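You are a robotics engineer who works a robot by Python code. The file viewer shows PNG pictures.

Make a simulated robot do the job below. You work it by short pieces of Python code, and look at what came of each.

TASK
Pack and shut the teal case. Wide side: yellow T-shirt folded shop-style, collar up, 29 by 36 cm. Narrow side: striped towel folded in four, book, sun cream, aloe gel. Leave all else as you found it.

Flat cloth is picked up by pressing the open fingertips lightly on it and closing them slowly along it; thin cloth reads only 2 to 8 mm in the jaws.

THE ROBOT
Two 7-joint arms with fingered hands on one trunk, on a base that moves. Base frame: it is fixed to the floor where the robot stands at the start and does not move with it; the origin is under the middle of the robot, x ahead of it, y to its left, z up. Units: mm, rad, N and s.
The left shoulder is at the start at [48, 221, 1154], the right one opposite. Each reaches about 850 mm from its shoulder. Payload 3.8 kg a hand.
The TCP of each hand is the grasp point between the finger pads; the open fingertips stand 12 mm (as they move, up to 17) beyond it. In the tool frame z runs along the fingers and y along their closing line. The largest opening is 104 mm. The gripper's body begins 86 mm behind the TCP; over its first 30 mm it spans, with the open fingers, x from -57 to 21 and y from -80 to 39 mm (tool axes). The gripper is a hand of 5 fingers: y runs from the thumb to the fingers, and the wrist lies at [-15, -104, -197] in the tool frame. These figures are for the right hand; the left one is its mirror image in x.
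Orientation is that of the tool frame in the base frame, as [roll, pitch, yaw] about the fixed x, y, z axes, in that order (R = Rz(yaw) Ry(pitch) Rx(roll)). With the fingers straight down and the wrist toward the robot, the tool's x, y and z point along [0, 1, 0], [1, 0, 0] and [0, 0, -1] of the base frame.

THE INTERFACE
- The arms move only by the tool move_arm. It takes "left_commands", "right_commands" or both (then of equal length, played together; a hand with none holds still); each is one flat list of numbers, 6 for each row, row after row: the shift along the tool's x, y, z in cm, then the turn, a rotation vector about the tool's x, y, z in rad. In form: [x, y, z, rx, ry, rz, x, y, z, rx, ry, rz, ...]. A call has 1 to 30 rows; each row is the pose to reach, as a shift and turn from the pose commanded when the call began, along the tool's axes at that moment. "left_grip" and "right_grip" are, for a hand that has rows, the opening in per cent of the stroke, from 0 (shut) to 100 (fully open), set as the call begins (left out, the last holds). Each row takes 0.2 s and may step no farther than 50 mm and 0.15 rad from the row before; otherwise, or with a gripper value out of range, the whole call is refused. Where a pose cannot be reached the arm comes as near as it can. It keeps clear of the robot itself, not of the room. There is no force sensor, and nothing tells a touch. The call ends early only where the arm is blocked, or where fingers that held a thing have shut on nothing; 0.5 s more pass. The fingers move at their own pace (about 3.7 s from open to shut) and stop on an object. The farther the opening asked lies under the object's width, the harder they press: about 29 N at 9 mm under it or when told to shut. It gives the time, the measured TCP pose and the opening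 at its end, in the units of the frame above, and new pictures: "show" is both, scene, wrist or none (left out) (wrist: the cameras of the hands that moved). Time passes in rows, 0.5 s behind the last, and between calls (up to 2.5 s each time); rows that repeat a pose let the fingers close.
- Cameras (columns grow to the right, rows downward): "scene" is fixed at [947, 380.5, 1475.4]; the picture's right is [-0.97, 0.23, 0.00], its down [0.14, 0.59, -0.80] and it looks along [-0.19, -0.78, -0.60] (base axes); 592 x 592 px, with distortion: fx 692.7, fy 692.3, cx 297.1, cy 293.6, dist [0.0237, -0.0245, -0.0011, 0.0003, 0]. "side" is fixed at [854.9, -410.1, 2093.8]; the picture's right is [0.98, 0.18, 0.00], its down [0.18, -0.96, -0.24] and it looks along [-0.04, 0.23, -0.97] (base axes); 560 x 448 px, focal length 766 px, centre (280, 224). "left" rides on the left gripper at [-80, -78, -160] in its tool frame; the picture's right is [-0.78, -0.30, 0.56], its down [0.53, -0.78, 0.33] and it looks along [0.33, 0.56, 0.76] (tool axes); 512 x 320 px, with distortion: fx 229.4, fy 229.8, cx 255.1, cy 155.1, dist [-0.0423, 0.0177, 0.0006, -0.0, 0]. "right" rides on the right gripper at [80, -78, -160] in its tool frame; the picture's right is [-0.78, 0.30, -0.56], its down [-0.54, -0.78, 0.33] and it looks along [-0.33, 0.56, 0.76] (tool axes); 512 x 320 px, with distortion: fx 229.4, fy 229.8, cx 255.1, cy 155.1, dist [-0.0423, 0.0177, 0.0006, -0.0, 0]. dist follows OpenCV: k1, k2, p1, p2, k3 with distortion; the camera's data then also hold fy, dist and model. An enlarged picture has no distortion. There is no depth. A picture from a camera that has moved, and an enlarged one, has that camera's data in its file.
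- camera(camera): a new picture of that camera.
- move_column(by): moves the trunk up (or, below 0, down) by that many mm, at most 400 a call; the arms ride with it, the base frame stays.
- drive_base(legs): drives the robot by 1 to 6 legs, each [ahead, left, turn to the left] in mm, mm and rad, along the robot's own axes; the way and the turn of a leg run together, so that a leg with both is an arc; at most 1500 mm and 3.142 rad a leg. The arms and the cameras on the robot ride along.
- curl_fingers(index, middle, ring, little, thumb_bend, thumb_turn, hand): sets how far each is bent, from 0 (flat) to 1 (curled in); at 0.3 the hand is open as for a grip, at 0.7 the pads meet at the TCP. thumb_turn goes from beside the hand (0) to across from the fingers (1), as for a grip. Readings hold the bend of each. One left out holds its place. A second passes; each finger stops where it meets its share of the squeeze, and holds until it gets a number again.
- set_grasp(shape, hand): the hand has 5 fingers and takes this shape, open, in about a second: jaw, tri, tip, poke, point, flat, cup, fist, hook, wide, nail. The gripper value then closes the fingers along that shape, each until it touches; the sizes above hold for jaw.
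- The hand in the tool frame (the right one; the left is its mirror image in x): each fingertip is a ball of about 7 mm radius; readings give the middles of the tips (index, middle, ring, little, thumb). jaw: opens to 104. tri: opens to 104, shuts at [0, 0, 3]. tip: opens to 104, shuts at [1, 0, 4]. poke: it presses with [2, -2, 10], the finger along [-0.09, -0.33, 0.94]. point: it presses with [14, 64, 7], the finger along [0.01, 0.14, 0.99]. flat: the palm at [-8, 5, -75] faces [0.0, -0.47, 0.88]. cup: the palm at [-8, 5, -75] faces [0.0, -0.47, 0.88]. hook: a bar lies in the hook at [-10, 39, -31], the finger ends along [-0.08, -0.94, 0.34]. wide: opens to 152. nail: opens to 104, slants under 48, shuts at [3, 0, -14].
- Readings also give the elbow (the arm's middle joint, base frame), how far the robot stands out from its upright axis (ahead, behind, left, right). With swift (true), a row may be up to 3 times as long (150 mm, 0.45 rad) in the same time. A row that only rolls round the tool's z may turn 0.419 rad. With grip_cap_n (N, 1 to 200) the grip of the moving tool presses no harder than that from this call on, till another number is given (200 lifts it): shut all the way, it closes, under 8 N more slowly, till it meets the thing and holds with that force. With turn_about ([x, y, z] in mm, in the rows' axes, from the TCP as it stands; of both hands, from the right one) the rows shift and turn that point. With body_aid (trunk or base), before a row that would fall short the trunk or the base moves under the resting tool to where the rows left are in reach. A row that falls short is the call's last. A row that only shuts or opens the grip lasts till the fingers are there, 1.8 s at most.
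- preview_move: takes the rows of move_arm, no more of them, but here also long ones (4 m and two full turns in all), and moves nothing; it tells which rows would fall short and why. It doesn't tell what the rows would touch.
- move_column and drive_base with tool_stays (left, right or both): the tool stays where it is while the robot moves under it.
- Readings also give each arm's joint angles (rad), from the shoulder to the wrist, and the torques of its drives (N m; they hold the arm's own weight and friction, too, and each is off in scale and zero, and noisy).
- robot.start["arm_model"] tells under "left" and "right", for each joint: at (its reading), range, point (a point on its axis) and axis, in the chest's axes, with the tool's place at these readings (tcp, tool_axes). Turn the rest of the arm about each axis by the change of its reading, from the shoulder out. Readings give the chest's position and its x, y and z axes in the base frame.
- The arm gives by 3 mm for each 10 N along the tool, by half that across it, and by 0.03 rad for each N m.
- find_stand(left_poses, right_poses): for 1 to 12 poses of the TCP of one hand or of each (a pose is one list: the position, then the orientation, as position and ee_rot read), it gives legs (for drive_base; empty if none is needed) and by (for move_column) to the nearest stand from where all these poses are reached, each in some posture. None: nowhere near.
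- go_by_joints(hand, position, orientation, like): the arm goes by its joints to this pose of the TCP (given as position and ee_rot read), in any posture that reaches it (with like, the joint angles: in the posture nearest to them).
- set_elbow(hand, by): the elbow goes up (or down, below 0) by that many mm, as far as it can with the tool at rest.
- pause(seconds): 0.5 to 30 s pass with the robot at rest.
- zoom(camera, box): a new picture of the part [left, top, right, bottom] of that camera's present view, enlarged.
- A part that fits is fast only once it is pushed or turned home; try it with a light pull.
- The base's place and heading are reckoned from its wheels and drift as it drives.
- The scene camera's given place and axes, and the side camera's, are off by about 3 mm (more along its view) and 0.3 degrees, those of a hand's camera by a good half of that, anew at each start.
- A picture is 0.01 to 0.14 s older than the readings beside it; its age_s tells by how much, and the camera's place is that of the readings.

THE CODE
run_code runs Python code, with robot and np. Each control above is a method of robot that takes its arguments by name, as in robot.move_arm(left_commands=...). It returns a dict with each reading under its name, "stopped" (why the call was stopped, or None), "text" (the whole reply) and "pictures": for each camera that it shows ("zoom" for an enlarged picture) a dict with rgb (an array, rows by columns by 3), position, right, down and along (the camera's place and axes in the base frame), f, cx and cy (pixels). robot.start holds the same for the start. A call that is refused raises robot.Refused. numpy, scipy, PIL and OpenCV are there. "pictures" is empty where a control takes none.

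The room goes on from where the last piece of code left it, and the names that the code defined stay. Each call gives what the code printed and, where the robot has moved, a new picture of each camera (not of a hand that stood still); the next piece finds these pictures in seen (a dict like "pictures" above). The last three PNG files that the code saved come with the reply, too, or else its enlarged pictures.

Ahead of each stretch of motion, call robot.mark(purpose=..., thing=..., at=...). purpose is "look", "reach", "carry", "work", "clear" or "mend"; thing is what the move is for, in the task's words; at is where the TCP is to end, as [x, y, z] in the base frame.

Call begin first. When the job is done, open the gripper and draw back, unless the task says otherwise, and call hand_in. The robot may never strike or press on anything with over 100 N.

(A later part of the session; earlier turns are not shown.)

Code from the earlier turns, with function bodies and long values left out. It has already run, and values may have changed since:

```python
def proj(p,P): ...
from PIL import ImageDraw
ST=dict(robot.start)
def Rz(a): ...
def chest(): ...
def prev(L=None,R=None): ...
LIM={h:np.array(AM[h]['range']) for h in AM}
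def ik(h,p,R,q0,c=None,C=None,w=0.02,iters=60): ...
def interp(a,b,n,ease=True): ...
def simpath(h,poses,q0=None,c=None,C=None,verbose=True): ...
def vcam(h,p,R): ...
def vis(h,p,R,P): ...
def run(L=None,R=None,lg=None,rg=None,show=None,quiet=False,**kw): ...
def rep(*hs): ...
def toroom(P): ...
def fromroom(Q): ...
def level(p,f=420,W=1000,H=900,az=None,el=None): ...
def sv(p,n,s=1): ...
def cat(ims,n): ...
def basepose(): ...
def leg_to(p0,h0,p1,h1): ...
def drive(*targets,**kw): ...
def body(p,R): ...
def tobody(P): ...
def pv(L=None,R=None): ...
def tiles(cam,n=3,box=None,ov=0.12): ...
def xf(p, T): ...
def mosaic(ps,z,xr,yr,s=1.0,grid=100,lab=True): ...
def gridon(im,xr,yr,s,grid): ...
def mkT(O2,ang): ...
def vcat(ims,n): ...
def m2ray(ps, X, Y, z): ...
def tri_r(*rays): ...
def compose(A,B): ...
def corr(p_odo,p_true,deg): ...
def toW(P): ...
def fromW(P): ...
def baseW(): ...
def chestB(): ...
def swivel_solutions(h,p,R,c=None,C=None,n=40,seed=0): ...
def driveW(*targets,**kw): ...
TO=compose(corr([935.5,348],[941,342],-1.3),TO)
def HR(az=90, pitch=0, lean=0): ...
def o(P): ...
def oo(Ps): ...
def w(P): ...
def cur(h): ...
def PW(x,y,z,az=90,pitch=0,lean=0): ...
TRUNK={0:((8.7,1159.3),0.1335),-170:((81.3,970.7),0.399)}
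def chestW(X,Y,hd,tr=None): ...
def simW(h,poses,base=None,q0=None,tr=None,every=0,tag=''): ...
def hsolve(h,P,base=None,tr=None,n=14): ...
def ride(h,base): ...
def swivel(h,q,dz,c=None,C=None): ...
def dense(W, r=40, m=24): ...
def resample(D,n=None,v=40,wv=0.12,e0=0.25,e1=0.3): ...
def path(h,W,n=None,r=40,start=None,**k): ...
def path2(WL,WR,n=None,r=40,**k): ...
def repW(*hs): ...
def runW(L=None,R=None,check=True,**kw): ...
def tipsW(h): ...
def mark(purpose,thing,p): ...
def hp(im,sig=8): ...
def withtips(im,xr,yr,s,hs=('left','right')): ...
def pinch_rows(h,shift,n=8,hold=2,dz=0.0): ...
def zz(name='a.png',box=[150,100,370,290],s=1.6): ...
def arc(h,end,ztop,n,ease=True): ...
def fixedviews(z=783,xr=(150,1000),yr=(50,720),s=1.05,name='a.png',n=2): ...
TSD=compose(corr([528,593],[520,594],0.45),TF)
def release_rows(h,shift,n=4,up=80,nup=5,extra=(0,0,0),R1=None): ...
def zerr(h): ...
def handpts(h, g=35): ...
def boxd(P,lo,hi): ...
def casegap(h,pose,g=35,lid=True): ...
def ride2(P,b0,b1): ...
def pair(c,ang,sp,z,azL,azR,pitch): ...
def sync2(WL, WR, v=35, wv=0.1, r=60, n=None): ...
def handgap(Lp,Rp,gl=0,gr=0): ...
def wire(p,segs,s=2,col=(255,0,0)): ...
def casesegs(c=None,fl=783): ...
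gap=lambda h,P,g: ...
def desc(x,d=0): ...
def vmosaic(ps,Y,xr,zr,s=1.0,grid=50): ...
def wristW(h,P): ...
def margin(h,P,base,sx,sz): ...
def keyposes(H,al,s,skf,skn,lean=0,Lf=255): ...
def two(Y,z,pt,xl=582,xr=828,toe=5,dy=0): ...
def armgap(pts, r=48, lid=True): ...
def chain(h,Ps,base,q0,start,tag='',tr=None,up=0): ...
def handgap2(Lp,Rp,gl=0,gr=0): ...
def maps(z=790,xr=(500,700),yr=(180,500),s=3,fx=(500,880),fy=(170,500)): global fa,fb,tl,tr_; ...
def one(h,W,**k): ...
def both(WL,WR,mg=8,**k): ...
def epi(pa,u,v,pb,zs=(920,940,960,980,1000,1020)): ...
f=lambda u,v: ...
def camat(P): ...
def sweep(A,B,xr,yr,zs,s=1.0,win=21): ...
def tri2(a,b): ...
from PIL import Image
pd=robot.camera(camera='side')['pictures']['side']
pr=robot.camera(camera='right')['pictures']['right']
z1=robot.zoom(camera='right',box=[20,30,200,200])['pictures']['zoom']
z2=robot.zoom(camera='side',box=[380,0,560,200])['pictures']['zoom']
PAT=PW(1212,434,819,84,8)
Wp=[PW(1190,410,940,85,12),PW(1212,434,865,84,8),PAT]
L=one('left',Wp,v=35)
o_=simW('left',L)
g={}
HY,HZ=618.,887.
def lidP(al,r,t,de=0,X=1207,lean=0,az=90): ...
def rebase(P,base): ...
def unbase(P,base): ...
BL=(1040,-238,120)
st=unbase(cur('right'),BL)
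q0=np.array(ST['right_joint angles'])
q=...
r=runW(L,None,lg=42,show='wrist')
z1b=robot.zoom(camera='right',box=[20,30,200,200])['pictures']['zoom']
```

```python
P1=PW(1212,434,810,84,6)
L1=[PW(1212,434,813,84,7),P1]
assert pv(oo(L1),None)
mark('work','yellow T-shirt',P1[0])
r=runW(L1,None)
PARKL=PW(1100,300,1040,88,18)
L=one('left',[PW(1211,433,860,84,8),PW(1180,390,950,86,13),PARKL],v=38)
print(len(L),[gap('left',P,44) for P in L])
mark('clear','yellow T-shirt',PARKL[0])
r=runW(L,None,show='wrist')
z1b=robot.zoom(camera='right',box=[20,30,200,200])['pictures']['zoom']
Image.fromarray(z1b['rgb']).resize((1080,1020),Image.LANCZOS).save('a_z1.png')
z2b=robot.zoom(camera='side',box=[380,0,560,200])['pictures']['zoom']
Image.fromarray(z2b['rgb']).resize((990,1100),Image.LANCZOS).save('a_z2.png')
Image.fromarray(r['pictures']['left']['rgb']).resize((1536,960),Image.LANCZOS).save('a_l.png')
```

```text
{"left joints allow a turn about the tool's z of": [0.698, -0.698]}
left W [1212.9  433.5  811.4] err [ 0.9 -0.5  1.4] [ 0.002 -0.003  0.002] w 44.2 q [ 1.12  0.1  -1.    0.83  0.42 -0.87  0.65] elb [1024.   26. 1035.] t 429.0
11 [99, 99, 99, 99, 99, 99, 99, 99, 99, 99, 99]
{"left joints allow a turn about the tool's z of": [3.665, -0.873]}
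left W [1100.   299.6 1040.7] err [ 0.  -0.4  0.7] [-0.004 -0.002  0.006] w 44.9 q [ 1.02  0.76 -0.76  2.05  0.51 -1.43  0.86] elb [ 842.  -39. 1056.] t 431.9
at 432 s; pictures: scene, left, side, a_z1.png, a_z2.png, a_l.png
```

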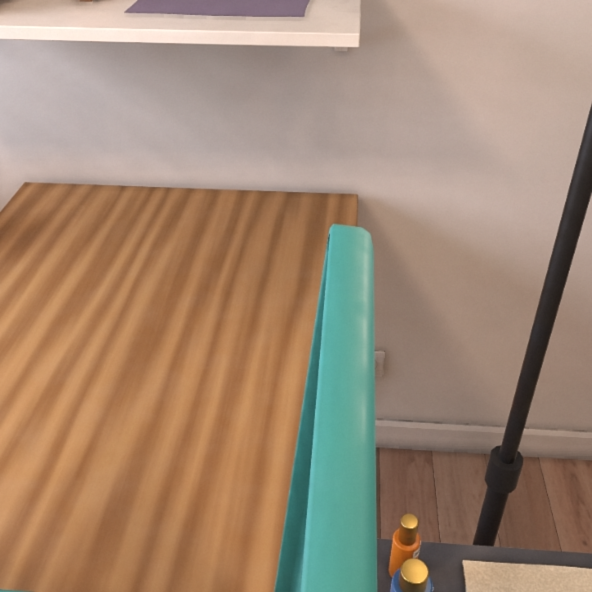

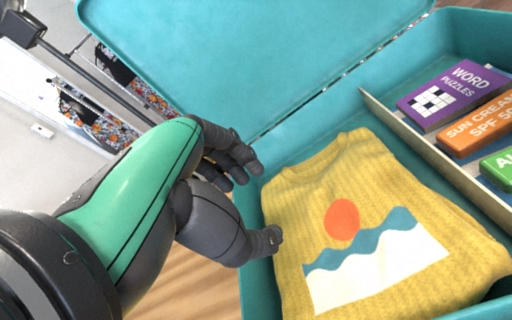

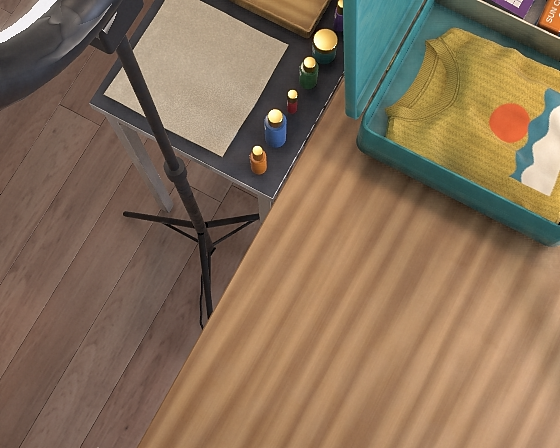

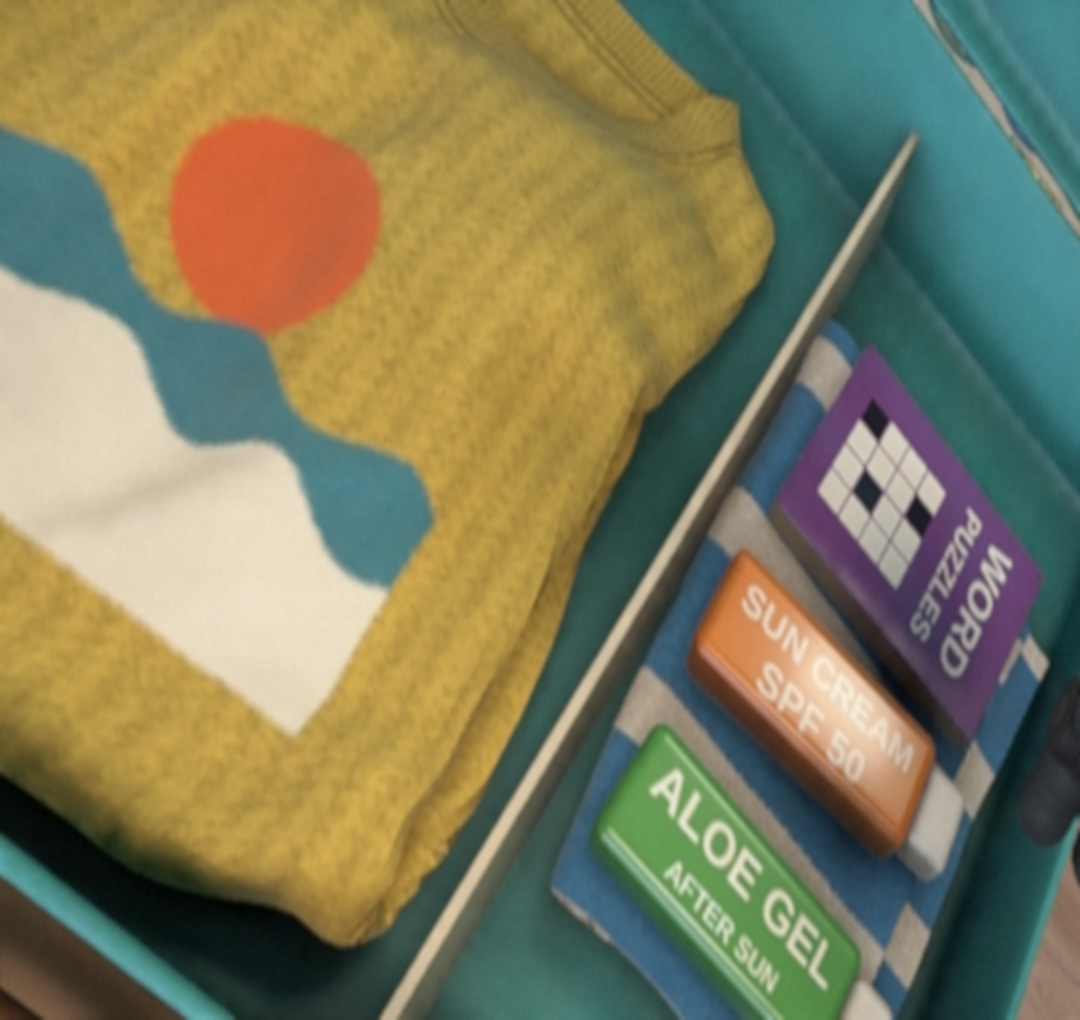

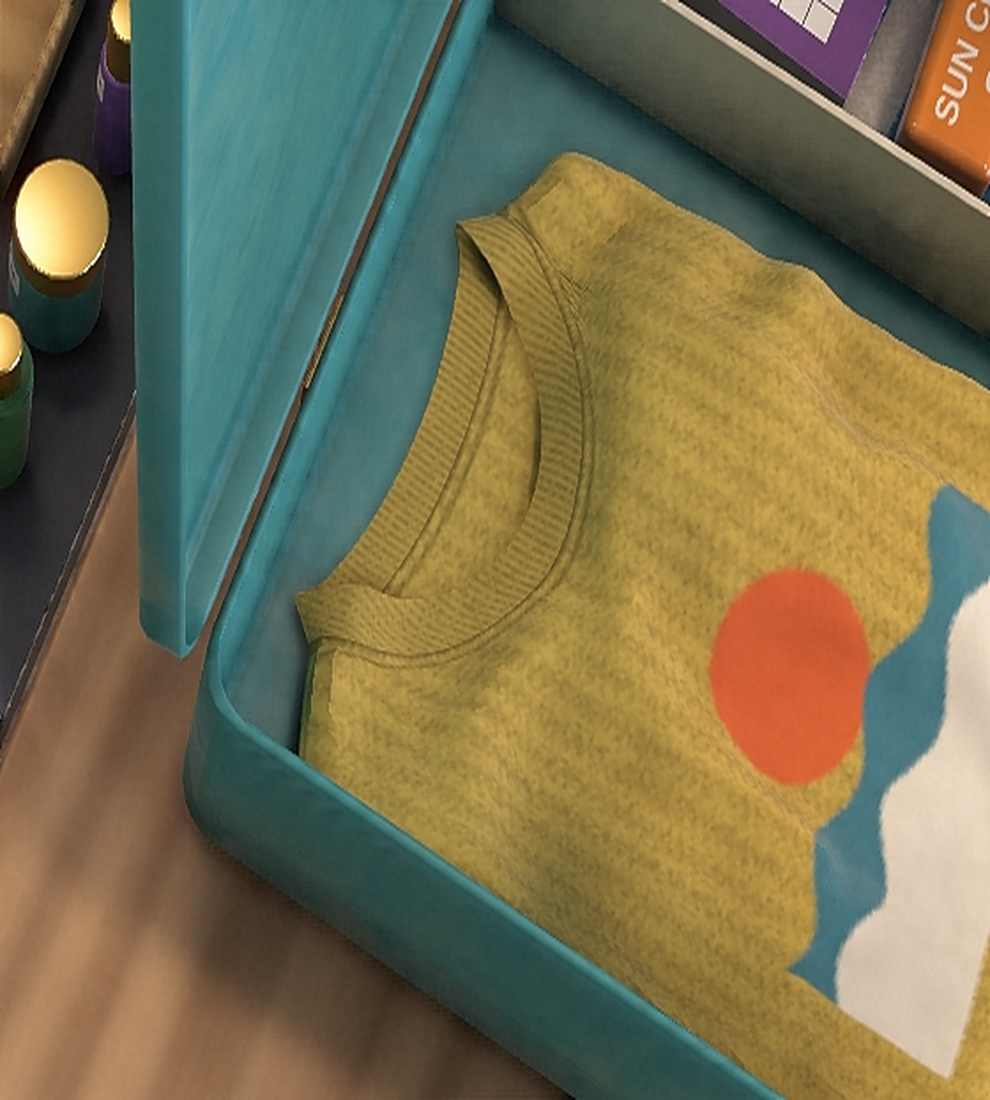

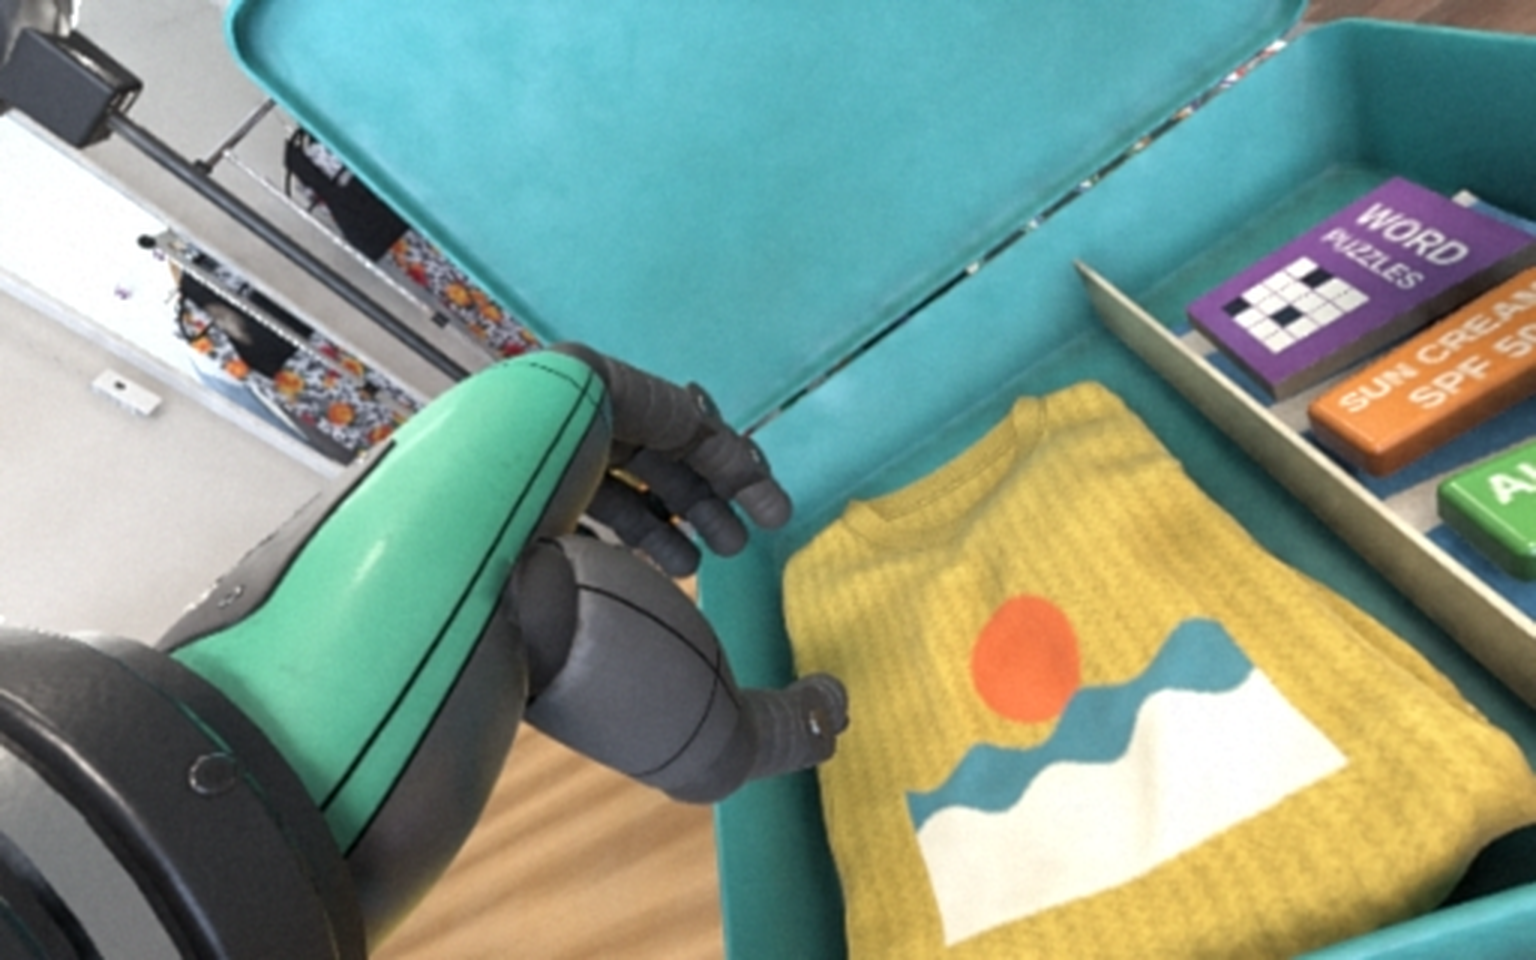

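```python
pl=robot.camera(camera='left')['pictures']['left']; pr=robot.camera(camera='right')['pictures']['right']; pd=robot.camera(camera='side')['pictures']['side']
xr=(930,1490); yr=(190,640)
A=mosaic([xf(pl,TO)],797,xr,yr,1.5,50); B=mosaic([xf(pr,TO)],797,xr,yr,1.5,50); C_=mosaic([xf(pd,TSD)],797,xr,yr,1.5,50)
A.save('a_1.png');B.save('a_2.png');C_.save('a_3.png')
```

```text
at 432 s; pictures: a_1.png, a_2.png, a_3.png
```

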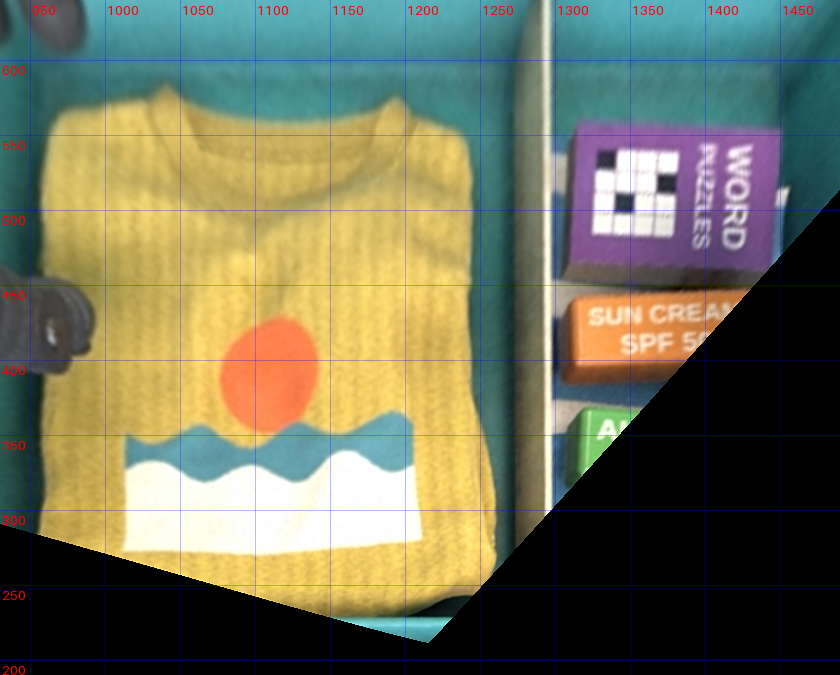

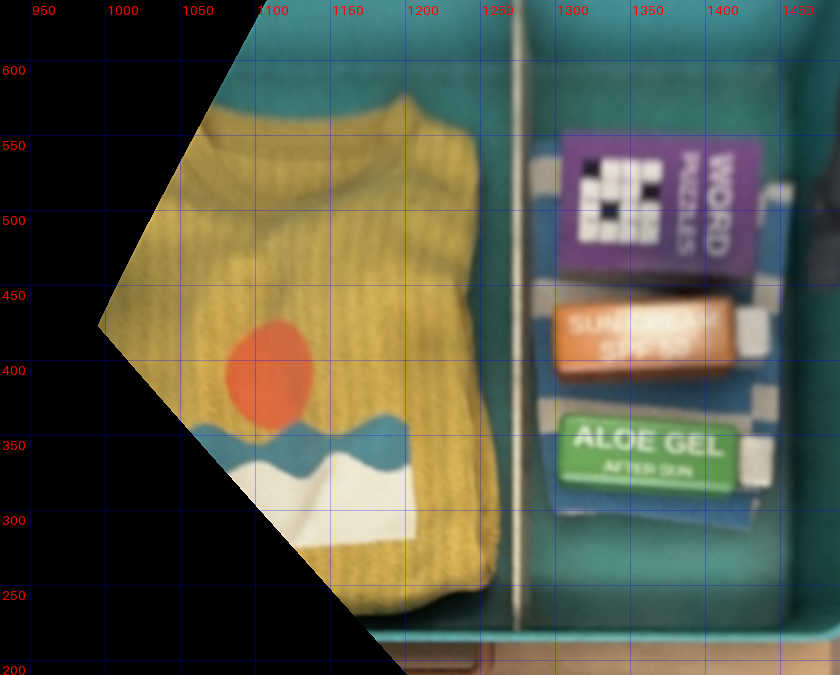

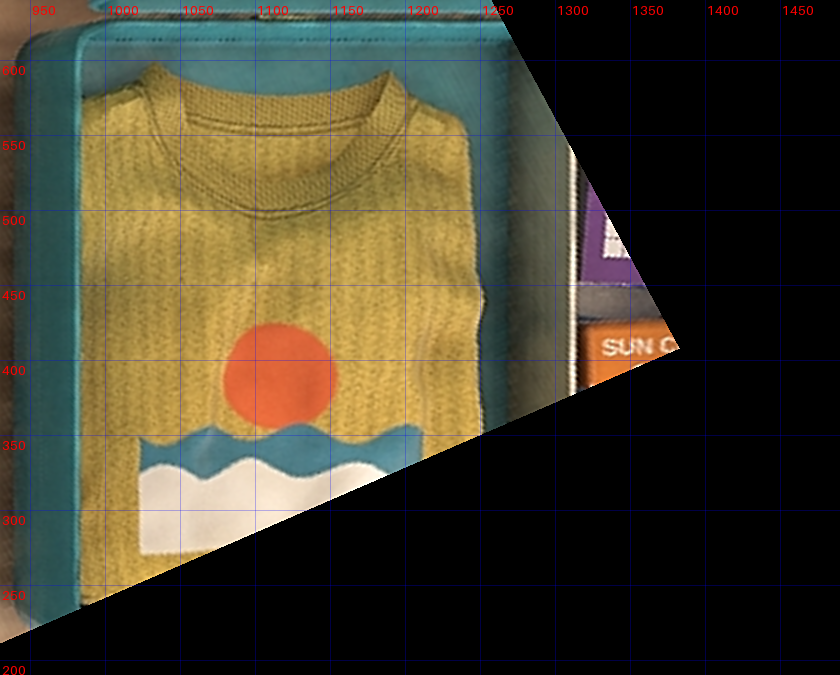

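```python
BL=(1055,-254,125)
st=unbase(cur('right'),BL); print(st[0].round(), unbase(cur('left'),BL)[0].round())
q0=np.array(ST['right_joint angles'])
seq=[PW(1215,585,1318,92,40),PW(1203,664,1310,90,40),PW(1203,664,1279,90,40),lidP(83,416,14,10,1203),lidP(72,416,14,8,1203),lidP(60,416,14,4,1203)]
q=chain('right',seq,BL,q0,st)
print(pv(None,oo([rebase(P,BL) for P in path('right',seq,start=st)])))
for dY in (200,240):
    B2_=(BL[0],BL[1]-dY,BL[2]); print(B2_)
    q2=chain('right',[lidP(59,416,14,4,1203),lidP(45,416,14,-2,1203),lidP(30,416,14,-8,1203),lidP(15,416,14,-13,1203),lidP(0,416,14,-18,1203)],B2_,q,lidP(60,416,14,4,1203))
print(toW([0,0,0]), [ (n,globals()[n]) for n in ('B0','B1','B2','B3','Bn','B_') if isinstance(globals().get(n),(tuple,list))])
```

```text
: array([1324.62648729,  220.65302669, 1217.8       ]), 'right': array([0.75123187, 0.39555072, 0.5283    ]), 'down': array([ 0.58847545, -0.7639531 , -0.2648    ]), 'along': array([ 0.29889576,  0.50985024, -0.8067    ]), 'f': 598.9, 'cx': 253.4, 'cy': 421.4, 'age_s': 0.099, 'rgb': array([[[ 66, 135, 139],
        [ 63, 131, 134],
        [ 62, 130, 133],
        ...,
        [ 56, 117, 120],
        [ 57, 119, 121],
        [ 57, 120, 120]],

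       [[ 64, 132, 136],
        [ 63, 130, 133],
        [ 62, 130, 133],
        ...,
        [ 58, 120, 122],
        [ 58, 120, 122],
        [ 57, 120, 121]],

       [[ 63, 131, 135],
        [ 63, 131, 134],
        [ 63, 130, 133],
        ...,
        [ 58, 120, 122],
        [ 57, 119, 121],
        [ 56, 118, 120]],

       ...,

       [[ 80,  79,  64],
        [133, 126, 108],
        [174, 163, 140],
        ...,
        [ 87,  70,  61],
        [ 89,  73,  63],
        [ 91,  74,  65]],

       [[130, 120, 100],
        [177, 165, 141],
        [198, 182, 156],
        ...,
        [ 85,  69,  59],
        [ 87,  71,  62],
        [ 89,  73,  63]],

       [[175, 160, 137],
        [205, 187, 161],
        [209, 191, 163],
        ...,
        [ 86,  70,  61],
        [ 88,  73,  63],
        [ 90,  74,  64]]], shape=(320, 512, 3), dtype=uint8)}, {'position': array([1324.62648729,  220.65302669, 1217.8       ]), 'right': array([0.75123187, 0.39555072, 0.5283    ]), 'down': array([ 0.58847545, -0.7639531 , -0.2648    ]), 'along': array([ 0.29889576,  0.50985024, -0.8067    ]), 'f': 606.0, 'cx': 253.6, 'cy': 146.9, 'age_s': 0.099, 'rgb': array([[[ 47,  87,  82],
        [ 47,  87,  83],
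        [ 48,  87,  82],
        ...,
        [ 95,  77,  66],
        [ 95,  77,  66],
        [ 94,  75,  65]],

       [[ 48,  87,  81],
        [ 48,  88,  83],
        [ 49,  88,  82],
        ...,
        [ 96,  78,  66],
        [ 96,  78,  67],
        [ 97,  79,  67]],

       [[ 47,  85,  80],
        [ 48,  86,  81],
        [ 48,  86,  81],
        ...,
        [ 97,  78,  67],
        [ 97,  79,  68],
        [ 99,  81,  69]],

       ...,

       [[ 89, 143, 134],
        [ 91, 144, 134],
        [ 88, 141, 130],
        ...,
        [ 57,  98,  78],
        [ 57,  99,  78],
        [ 58,  99,  80]],

       [[ 89, 144, 134],
        [ 89, 143, 134],
        [ 88, 142, 131],
        ...,
        [ 56,  96,  77],
        [ 57,  98,  78],
        [ 59,  99,  79]],

       [[ 88, 144, 133],
        [ 88, 143, 132],
        [ 87, 142, 131],
        ...,
        [ 56,  97,  78],
        [ 56,  97,  78],
        [ 57,  98,  78]]], shape=(320, 512, 3), dtype=uint8)}, {'position': array([1324.62648729,  220.65302669, 1217.8       ]), 'right': array([0.75123187, 0.39555072, 0.5283    ]), 'down': array([ 0.58847545, -0.7639531 , -0.2648    ]), 'along': array([ 0.29889576,  0.50985024, -0.8067    ]), 'f': 599.4, 'cx': 253.4, 'cy': -124.6, 'age_s': 0.099, 'rgb': array([[[ 46,  79,  74],
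        [ 48,  81,  78],
        [ 48,  81,  77],
        ...,
        [ 46,  88,  75],
        [ 43,  90,  76],
        [ 42,  87,  75]],

       [[ 49,  82,  77],
        [ 49,  82,  79],
        [ 48,  82,  77],
        ...,
        [ 44,  84,  72],
        [ 43,  88,  75],
        [ 39,  86,  73]],

       [[ 49,  83,  78],
        [ 49,  84,  79],
        [ 48,  83,  78],
        ...,
        [ 39,  75,  64],
        [ 42,  85,  73],
        [ 40,  86,  72]],

       ...,

       [[191, 153, 112],
        [190, 152, 111],
        [190, 151, 110],
        ...,
        [105,  81,  49],
        [ 80,  57,  27],
        [ 61,  37,  10]],

       [[189, 151, 110],
        [190, 150, 110],
        [190, 152, 109],
        ...,
        [110,  87,  56],
        [ 85,  62,  34],
        [ 59,  37,  12]],

       [[190, 151, 111],
        [190, 151, 111],
        [192, 153, 112],
        ...,
        [111,  89,  57],
        [ 87,  65,  35],
        [ 57,  35,  11]]], shape=(320, 512, 3), dtype=uint8)}, {'position': array([1324.62648729,  220.65302669, 1217.8       ]), 'right': array([0.75123187, 0.39555072, 0.5283    ]), 'down': array([ 0.58847545, -0.7639531 , -0.2648    ]), 'along': array([ 0.29889576,  0.50985024, -0.8067    ]), 'f': 627.8, 'cx': -209.1, 'cy': 435.3, 'age_s': 0.099, 'rgb': array([[[ 51, 115, 116],
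        [ 54, 117, 117],
        [ 53, 116, 118],
        ...,
        [153, 153, 157],
        [153, 154, 156],
        [154, 153, 157]],

       [[ 53, 117, 117],
        [ 54, 117, 118],
        [ 54, 117, 118],
        ...,
        [153, 153, 156],
        [153, 153, 155],
        [152, 151, 155]],

       [[ 55, 119, 119],
        [ 54, 117, 119],
        [ 54, 117, 119],
        ...,
        [153, 153, 156],
        [153, 153, 155],
        [152, 151, 155]],

       ...,

       [[107,  82,  69],
        [107,  82,  69],
        [108,  82,  70],
        ...,
        [ 54,  46,  40],
        [ 54,  47,  40],
        [ 53,  46,  40]],

       [[107,  83,  70],
        [108,  83,  70],
        [108,  83,  71],
        ...,
        [ 55,  48,  41],
        [ 53,  46,  39],
        [ 52,  45,  38]],

       [[111,  84,  73],
        [108,  83,  71],
        [107,  82,  69],
        ...,
        [ 54,  47,  40],
        [ 54,  46,  40],
        [ 53,  45,  39]]], shape=(320, 512, 3), dtype=uint8)}, {'position': array([1324.62648729,  220.65302669, 1217.8       ]), 'right': array([0.75123187, 0.39555072, 0.5283    ]), 'down': array([ 0.58847545, -0.7639531 , -0.2648    ]), 'along': array([ 0.29889576,  0.50985024, -0.8067    ]), 'f': 597.8, 'cx': -186.7, 'cy': 147.5, 'age_s': 0.099, 'rgb': array([[[ 97,  79,  66],
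        [ 93,  74,  62],
        [ 92,  72,  62],
        ...,
        [ 57,  50,  44],
        [ 57,  50,  43],
        [ 58,  51,  44]],

       [[ 95,  76,  64],
        [ 94,  75,  63],
        [ 94,  75,  63],
        ...,
        [ 58,  51,  45],
        [ 58,  51,  44],
        [ 58,  51,  45]],

       [[ 95,  76,  63],
        [ 95,  76,  64],
        [ 94,  75,  64],
        ...,
        [ 58,  52,  45],
        [ 58,  51,  44],
        [ 59,  51,  45]],

       ...,

       [[ 44,  43,  42],
        [ 41,  41,  39],
        [ 38,  39,  37],
        ...,
        [ 99, 101, 100],
        [100, 101, 101],
        [100, 101, 100]],

       [[ 46,  46,  44],
        [ 42,  42,  42],
        [ 38,  39,  38],
        ...,
        [ 99, 101, 101],
        [100, 101, 101],
        [100, 101, 100]],

       [[ 45,  44,  44],
        [ 41,  41,  42],
        [ 37,  38,  39],
        ...,
        [101, 102, 102],
        [101, 101, 102],
        [102, 103, 103]]], shape=(320, 512, 3), dtype=uint8)}, {'position': array([1324.62648729,  220.65302669, 1217.8       ]), 'right': array([0.75123187, 0.39555072, 0.5283    ]), 'down': array([ 0.58847545, -0.7639531 , -0.2648    ]), 'along': array([ 0.29889576,  0.50985024, -0.8067    ]), 'f': 628.3, 'cx': -209.3, 'cy': -142.3, 'age_s': 0.099, 'rgb': array([[[ 53,  57,  55],
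        [ 58,  61,  58],
        [ 61,  63,  59],
        ...,
        [192, 180, 168],
        [190, 180, 168],
        [190, 180, 168]],

       [[ 58,  61,  60],
        [ 60,  62,  60],
        [ 61,  63,  59],
        ...,
        [191, 180, 167],
        [190, 179, 166],
        [189, 178, 166]],

       [[ 57,  61,  58],
        [ 59,  61,  59],
        [ 61,  63,  60],
        ...,
        [192, 181, 170],
        [192, 181, 169],
        [191, 181, 167]],

       ...,

       [[219, 213, 210],
        [220, 213, 209],
        [220, 213, 210],
        ...,
        [ 47,  48,  43],
        [ 47,  47,  43],
        [ 47,  47,  43]],

       [[219, 211, 209],
        [220, 212, 210],
        [222, 213, 211],
        ...,
        [ 48,  48,  44],
        [ 47,  48,  44],
        [ 47,  47,  44]],

       [[218, 212, 208],
        [219, 211, 209],
        [222, 213, 211],
        ...,
        [ 47,  46,  44],
        [ 48,  47,  45],
        [ 46,  46,  45]]], shape=(320, 512, 3), dtype=uint8)}])]
at 432 s; pictures: scene, side
```

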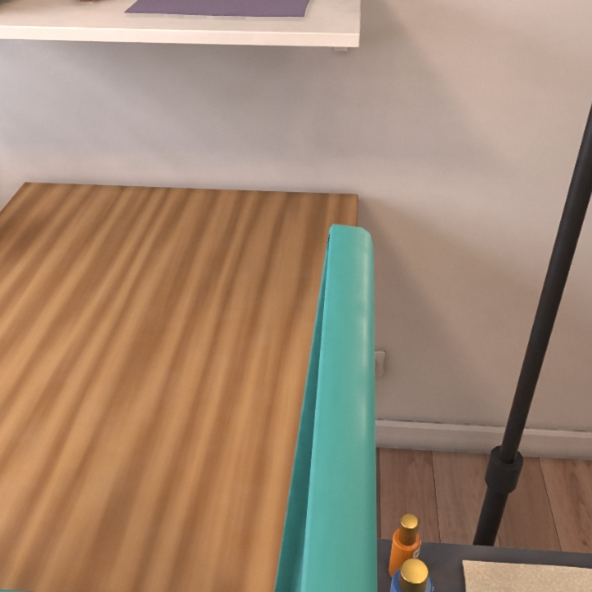

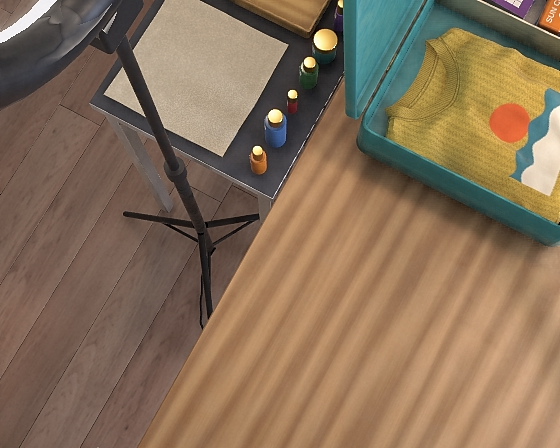

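```python
print(st[0].round(), unbase(cur('left'),BL)[0].round(), toW([0,0,0]))
q=chain('right',seq,BL,q0,st)
print(pv(None,oo([rebase(P,BL) for P in path('right',seq,start=st)])))
for dY in (200,240):
    B2_=(BL[0],BL[1]-dY,BL[2]); print(B2_)
    q2=chain('right',[lidP(59,416,14,4,1203),lidP(45,416,14,-2,1203),lidP(30,416,14,-8,1203),lidP(15,416,14,-13,1203),lidP(0,416,14,-18,1203)],B2_,q,lidP(60,416,14,4,1203))
```

```text
[ 856.  294. 1050.] [ 604.  131. 1040.] [ 722.83845902 1526.62390654    0.        ]
 right 16 tcp [1215.  585. 1318.] q [ 1.58  1.22 -0.71  1.35  0.66 -1.1   0.48] err 0.2 elb [1360.  161. 1188.] wr [1237.  379. 1402.]
       {}
 right 2 tcp [1203.  664. 1310.] q [ 1.75  0.93 -0.76  0.84  0.53 -0.92  0.33] err 0.1 elb [1284.  191. 1212.] wr [1218.  457. 1394.]
       {}
 right 0 tcp [1203.  664. 1279.] q [ 1.64  0.99 -0.75  0.94  0.53 -0.9   0.41] err 0.0 elb [1300.  188. 1192.] wr [1218.  457. 1363.]
       {}
 right 4 tcp [1203.  581. 1302.] q [ 1.89  0.9  -0.76  0.87  0.63 -1.45  0.25] err 0.0 elb [1280.  187. 1240.] wr [1218.  424. 1460.]
       {}
 right 2 tcp [1203.  503. 1287.] q [ 1.55  1.28 -0.66  1.58  0.77 -1.49  0.58] err 0.1 elb [1377.  150. 1188.] wr [1218.  322. 1418.]
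       {}
 right 2 tcp [1203.  422. 1254.] q [ 1.34  1.73 -0.68  2.08  0.88 -1.3   0.96] err 0.1 elb [1460.   61. 1208.] wr [1218.  225. 1359.]
       {}
True
(1055, -454, 125)
 right 0 tcp [1203.  416. 1251.] q [ 1.45  1.12 -0.64  1.25  0.58 -1.08  0.51] err 0.0 elb [1338.  -27. 1168.] wr [1218.  217. 1352.]
       {}
 right 3 tcp [1203.  334. 1191.] q [ 0.99  1.62 -0.66  1.84  0.48 -0.93  1.17] err 0.1 elb [1441. -109. 1193.] wr [1218.  123. 1264.]
       {}
 right 3 tcp [1203.  265. 1107.] q [ 0.9   1.87 -1.    2.19 -0.09 -1.    1.89] err 0.2 elb [1465. -155. 1233.] wr [1218.   45. 1146.]
       {}
 right 3 tcp [1203.  220. 1008.] q [ 0.76  1.74 -1.3   2.2  -0.65 -1.35  2.24] err 0.1 elb [1455. -130. 1200.] wr [1218.   -3. 1009.]
       {}
 right 3 tcp [1203.  202.  901.] q [ 0.61  1.4  -1.45  1.87 -0.98 -1.64  2.41] err 0.0 elb [1420.  -96. 1111.] wr [1218.  -18.  863.]
       {'table': 38}
(1055, -494, 125)
 right 0 tcp [1203.  416. 1251.] q [ 1.57  0.98 -0.66  0.97  0.54 -0.98  0.38] err 0.0 elb [1299.  -52. 1180.] wr [1218.  217. 1352.]
       {}
 right 3 tcp [1203.  334. 1191.] q [ 1.02  1.45 -0.61  1.66  0.46 -0.9   1.01] err 0.2 elb [1416. -121. 1165.] wr [1218.  123. 1264.]
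       {}
 right 3 tcp [1203.  265. 1107.] q [ 0.79  1.78 -0.87  2.03 -0.08 -0.93  1.85] err 0.2 elb [1454. -173. 1219.] wr [1218.   45. 1146.]
       {}
 right 3 tcp [1203.  220. 1008.] q [ 0.65  1.68 -1.14  2.07 -0.62 -1.26  2.24] err 0.1 elb [1447. -157. 1189.] wr [1218.   -3. 1009.]
       {}
 right 3 tcp [1203.  202.  901.] q [ 0.52  1.36 -1.27  1.75 -0.99 -1.52  2.42] err 0.0 elb [1415. -136. 1099.] wr [1218.  -18.  863.]
       {'table': 38}
at 432 s; pictures: scene, side
```

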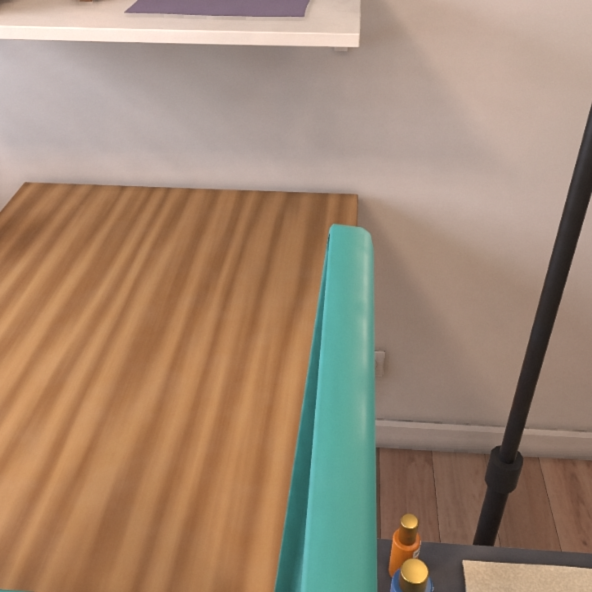

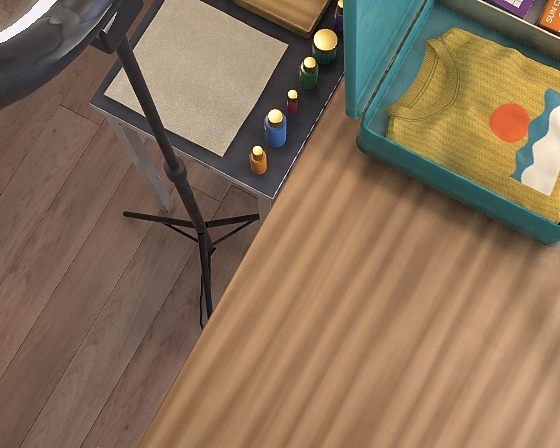

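```python
mark('reach','lid of the teal case',(1203,664,1279))
r=driveW((1150,-272,98),BL)
repW()
pr=robot.camera(camera='right')['pictures']['right']
def lidsegs(al,x0=945,x1=1469):
    def P(X,r,t): a=np.radians(al); return (X,HY-r*np.cos(a)+t*np.sin(a),HZ+r*np.sin(a)+t*np.cos(a))
    S=[(P(x0,402,0),P(x1,402,0)),(P(x0,402,24),P(x1,402,24)),(P(x0,2,0),P(x0,402,0)),(P(x1,2,0),P(x1,402,0)),(P(x0,2,24),P(x0,402,24)),
       (P(1174,424,10),P(1243,424,10)),(P(1174,402,10),P(1174,424,10)),(P(1243,402,10),P(1243,424,10))]
    return S
wire(xf(pr,TO),casesegs()+lidsegs(96),3).save('a_r.png')
```

```text
legs [[8.708, 99.111, 0.138], [52.045, 82.554, 0.471]]
stopped None baseW [1055. -255.] 124.8 t 434.9
left W [ 604.2  131.2 1040.6] err [0. 0. 0.] [0. 0. 0.] w 44.9 q [ 1.02  0.76 -0.76  2.05  0.51 -1.44  0.86] elb [ 585. -294. 1056.] t 434.9
right W [ 855.9  294.4 1051.1] err [0. 0. 0.] [0. 0. 0.] w 50.3 q [ 1.39  0.72 -0.98  1.75  1.   -1.6   0.76] elb [1224.  195. 1126.] t 434.9
at 435 s; pictures: scene, right, left, side, a_r.png
```

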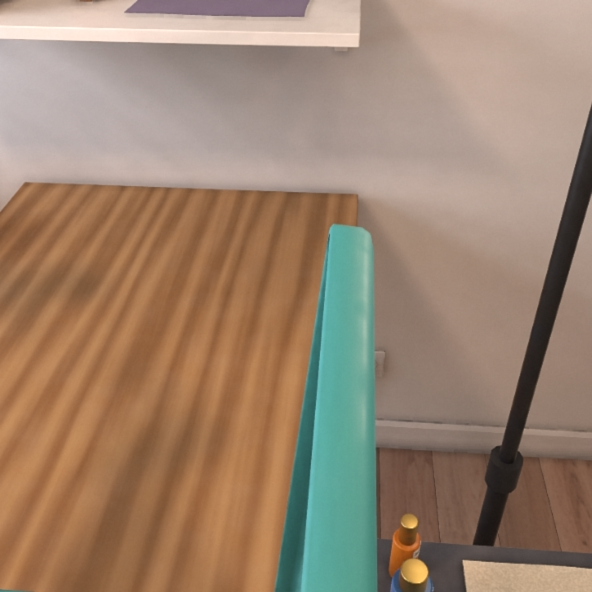

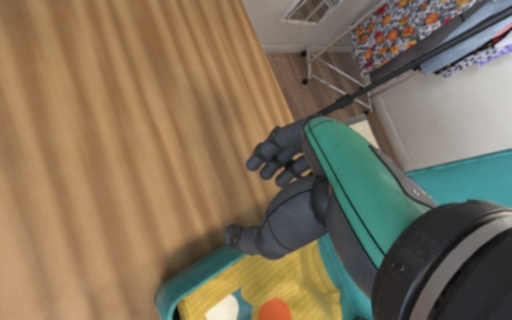

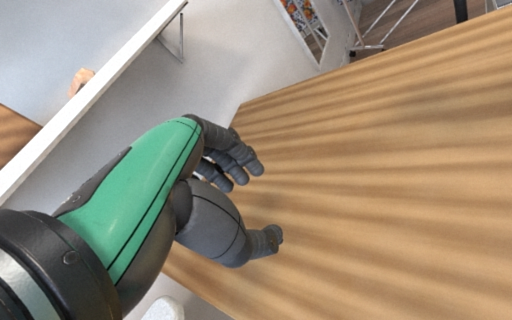

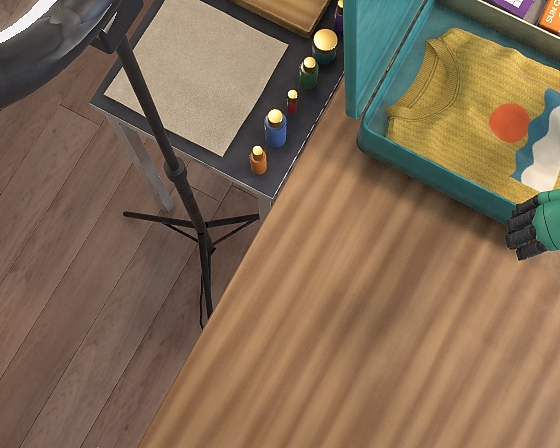

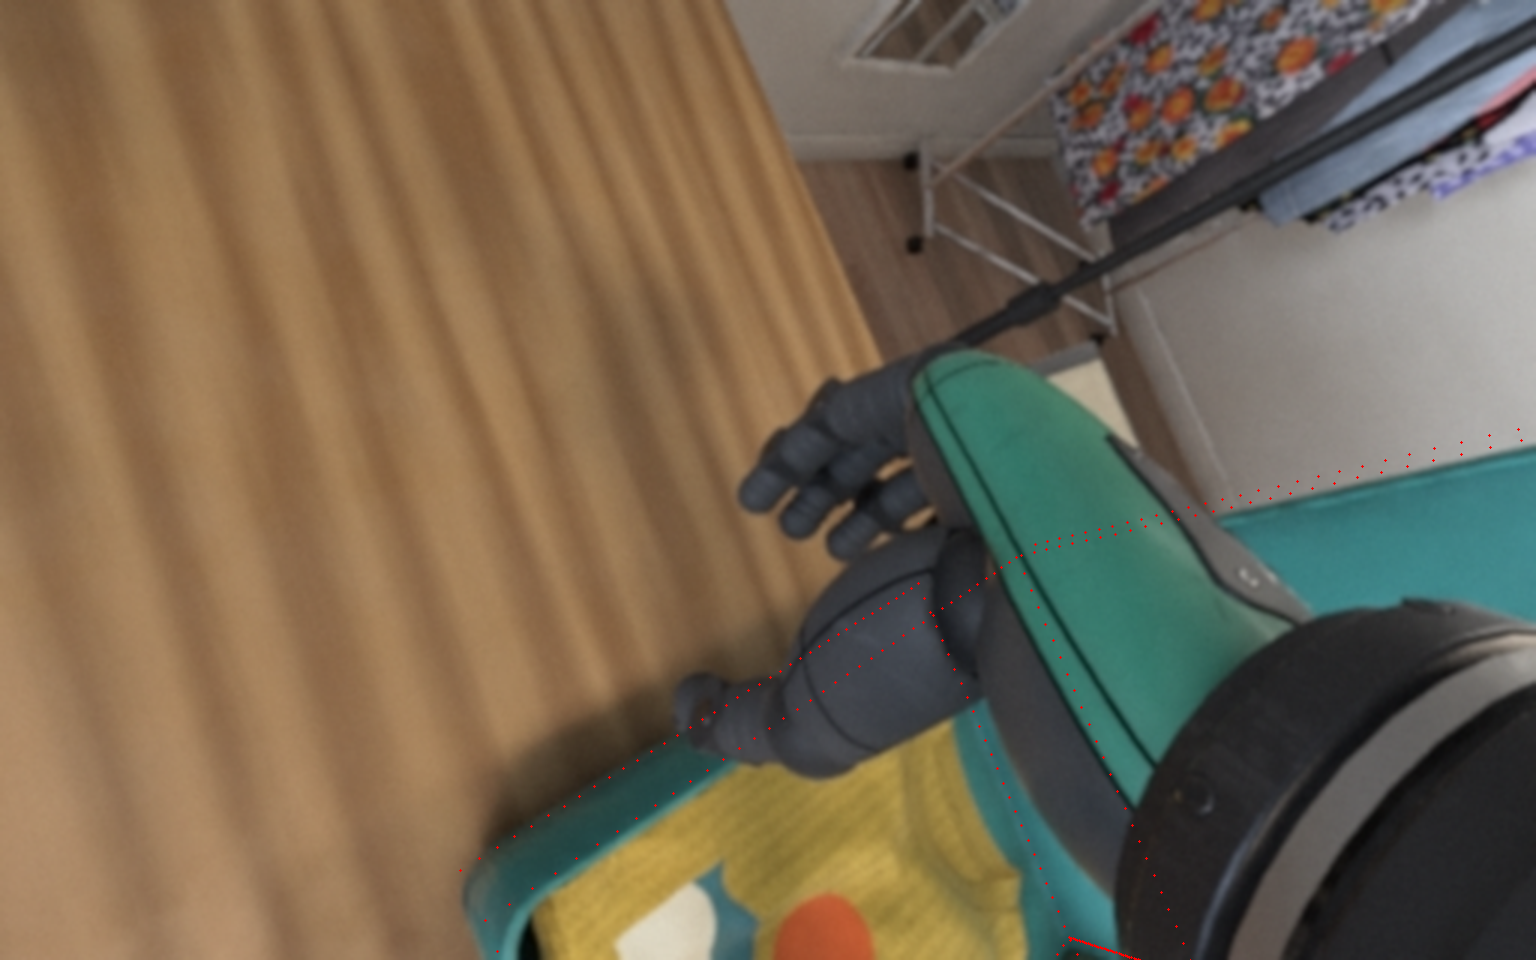

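```python
zs_=robot.zoom(camera='side',box=[480,180,560,280])['pictures']['zoom']
p=xf(zs_,TSD); s=2
im=Image.fromarray(p['rgb']).resize((p['rgb'].shape[1]*s,p['rgb'].shape[0]*s),Image.LANCZOS); d=ImageDraw.Draw(im)
for t in tipsW('right'):
    u,v=(proj(p,t)[0]+.5)*s; rr=7*p['f']/np.dot(t-p['position'],p['along'])*s; d.ellipse([u-rr,v-rr,u+rr,v+rr],outline=(255,0,0))
im.save('a_1.png'); print(tipsW('right'),p['position'],p['f'])
```

```text
[[ 831.4  314.7 1043.8]
 [ 844.6  325.7 1044.7]
 [ 857.8  337.5 1047. ]
 [ 866.6  348.2 1059.8]
 [ 876.3  268.1 1050.5]] [ 476.56198814  512.6749171  2093.8       ] 3431.3
at 435 s; pictures: a_1.png
```

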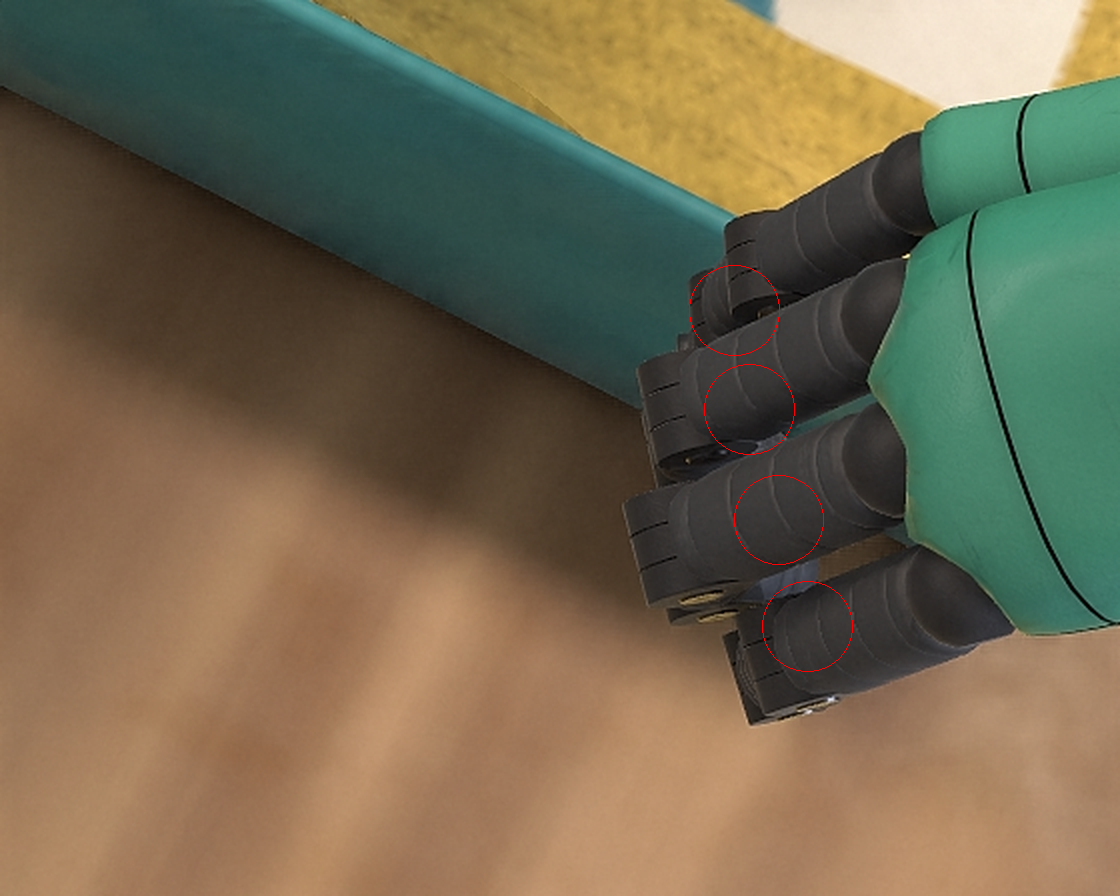

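```python
HOV=PW(1215,570,1314,92,40)
R=one('right',[PW(1040,420,1215,108,18),HOV],v=42,wv=0.12)
print(len(R),[gap('right',P,60) for P in R])
mark('reach','lid of the teal case',(1203,664,1279))
r=runW(None,R,rg=60,show='wrist')
PH=xf(r['pictures']['right'],TO)
wire(PH,casesegs()+lidsegs(96),3).save('a_r.png')
ZH=xf(robot.zoom(camera='right',box=[190,110,330,240])['pictures']['zoom'],TO)
wire(ZH,lidsegs(96),3).save('a_z.png')
```

```text
15 [99, 99, 99, 99, 99, 99, 99, 99, 99, 99, 99, 99, 99, 34.2, 33.9]
{"right joints allow a turn about the tool's z of": [1.745, -1.396]}
right W [1217.1  570.2 1313.6] err [ 2.1  0.2 -0.4] [-0.005  0.003  0.   ] w 64.4 q [ 1.55  1.26 -0.7   1.42  0.68 -1.13  0.52] elb [1372.  152. 1185.] t 438.3
at 438 s; pictures: scene, right, side, a_r.png, a_z.png
```

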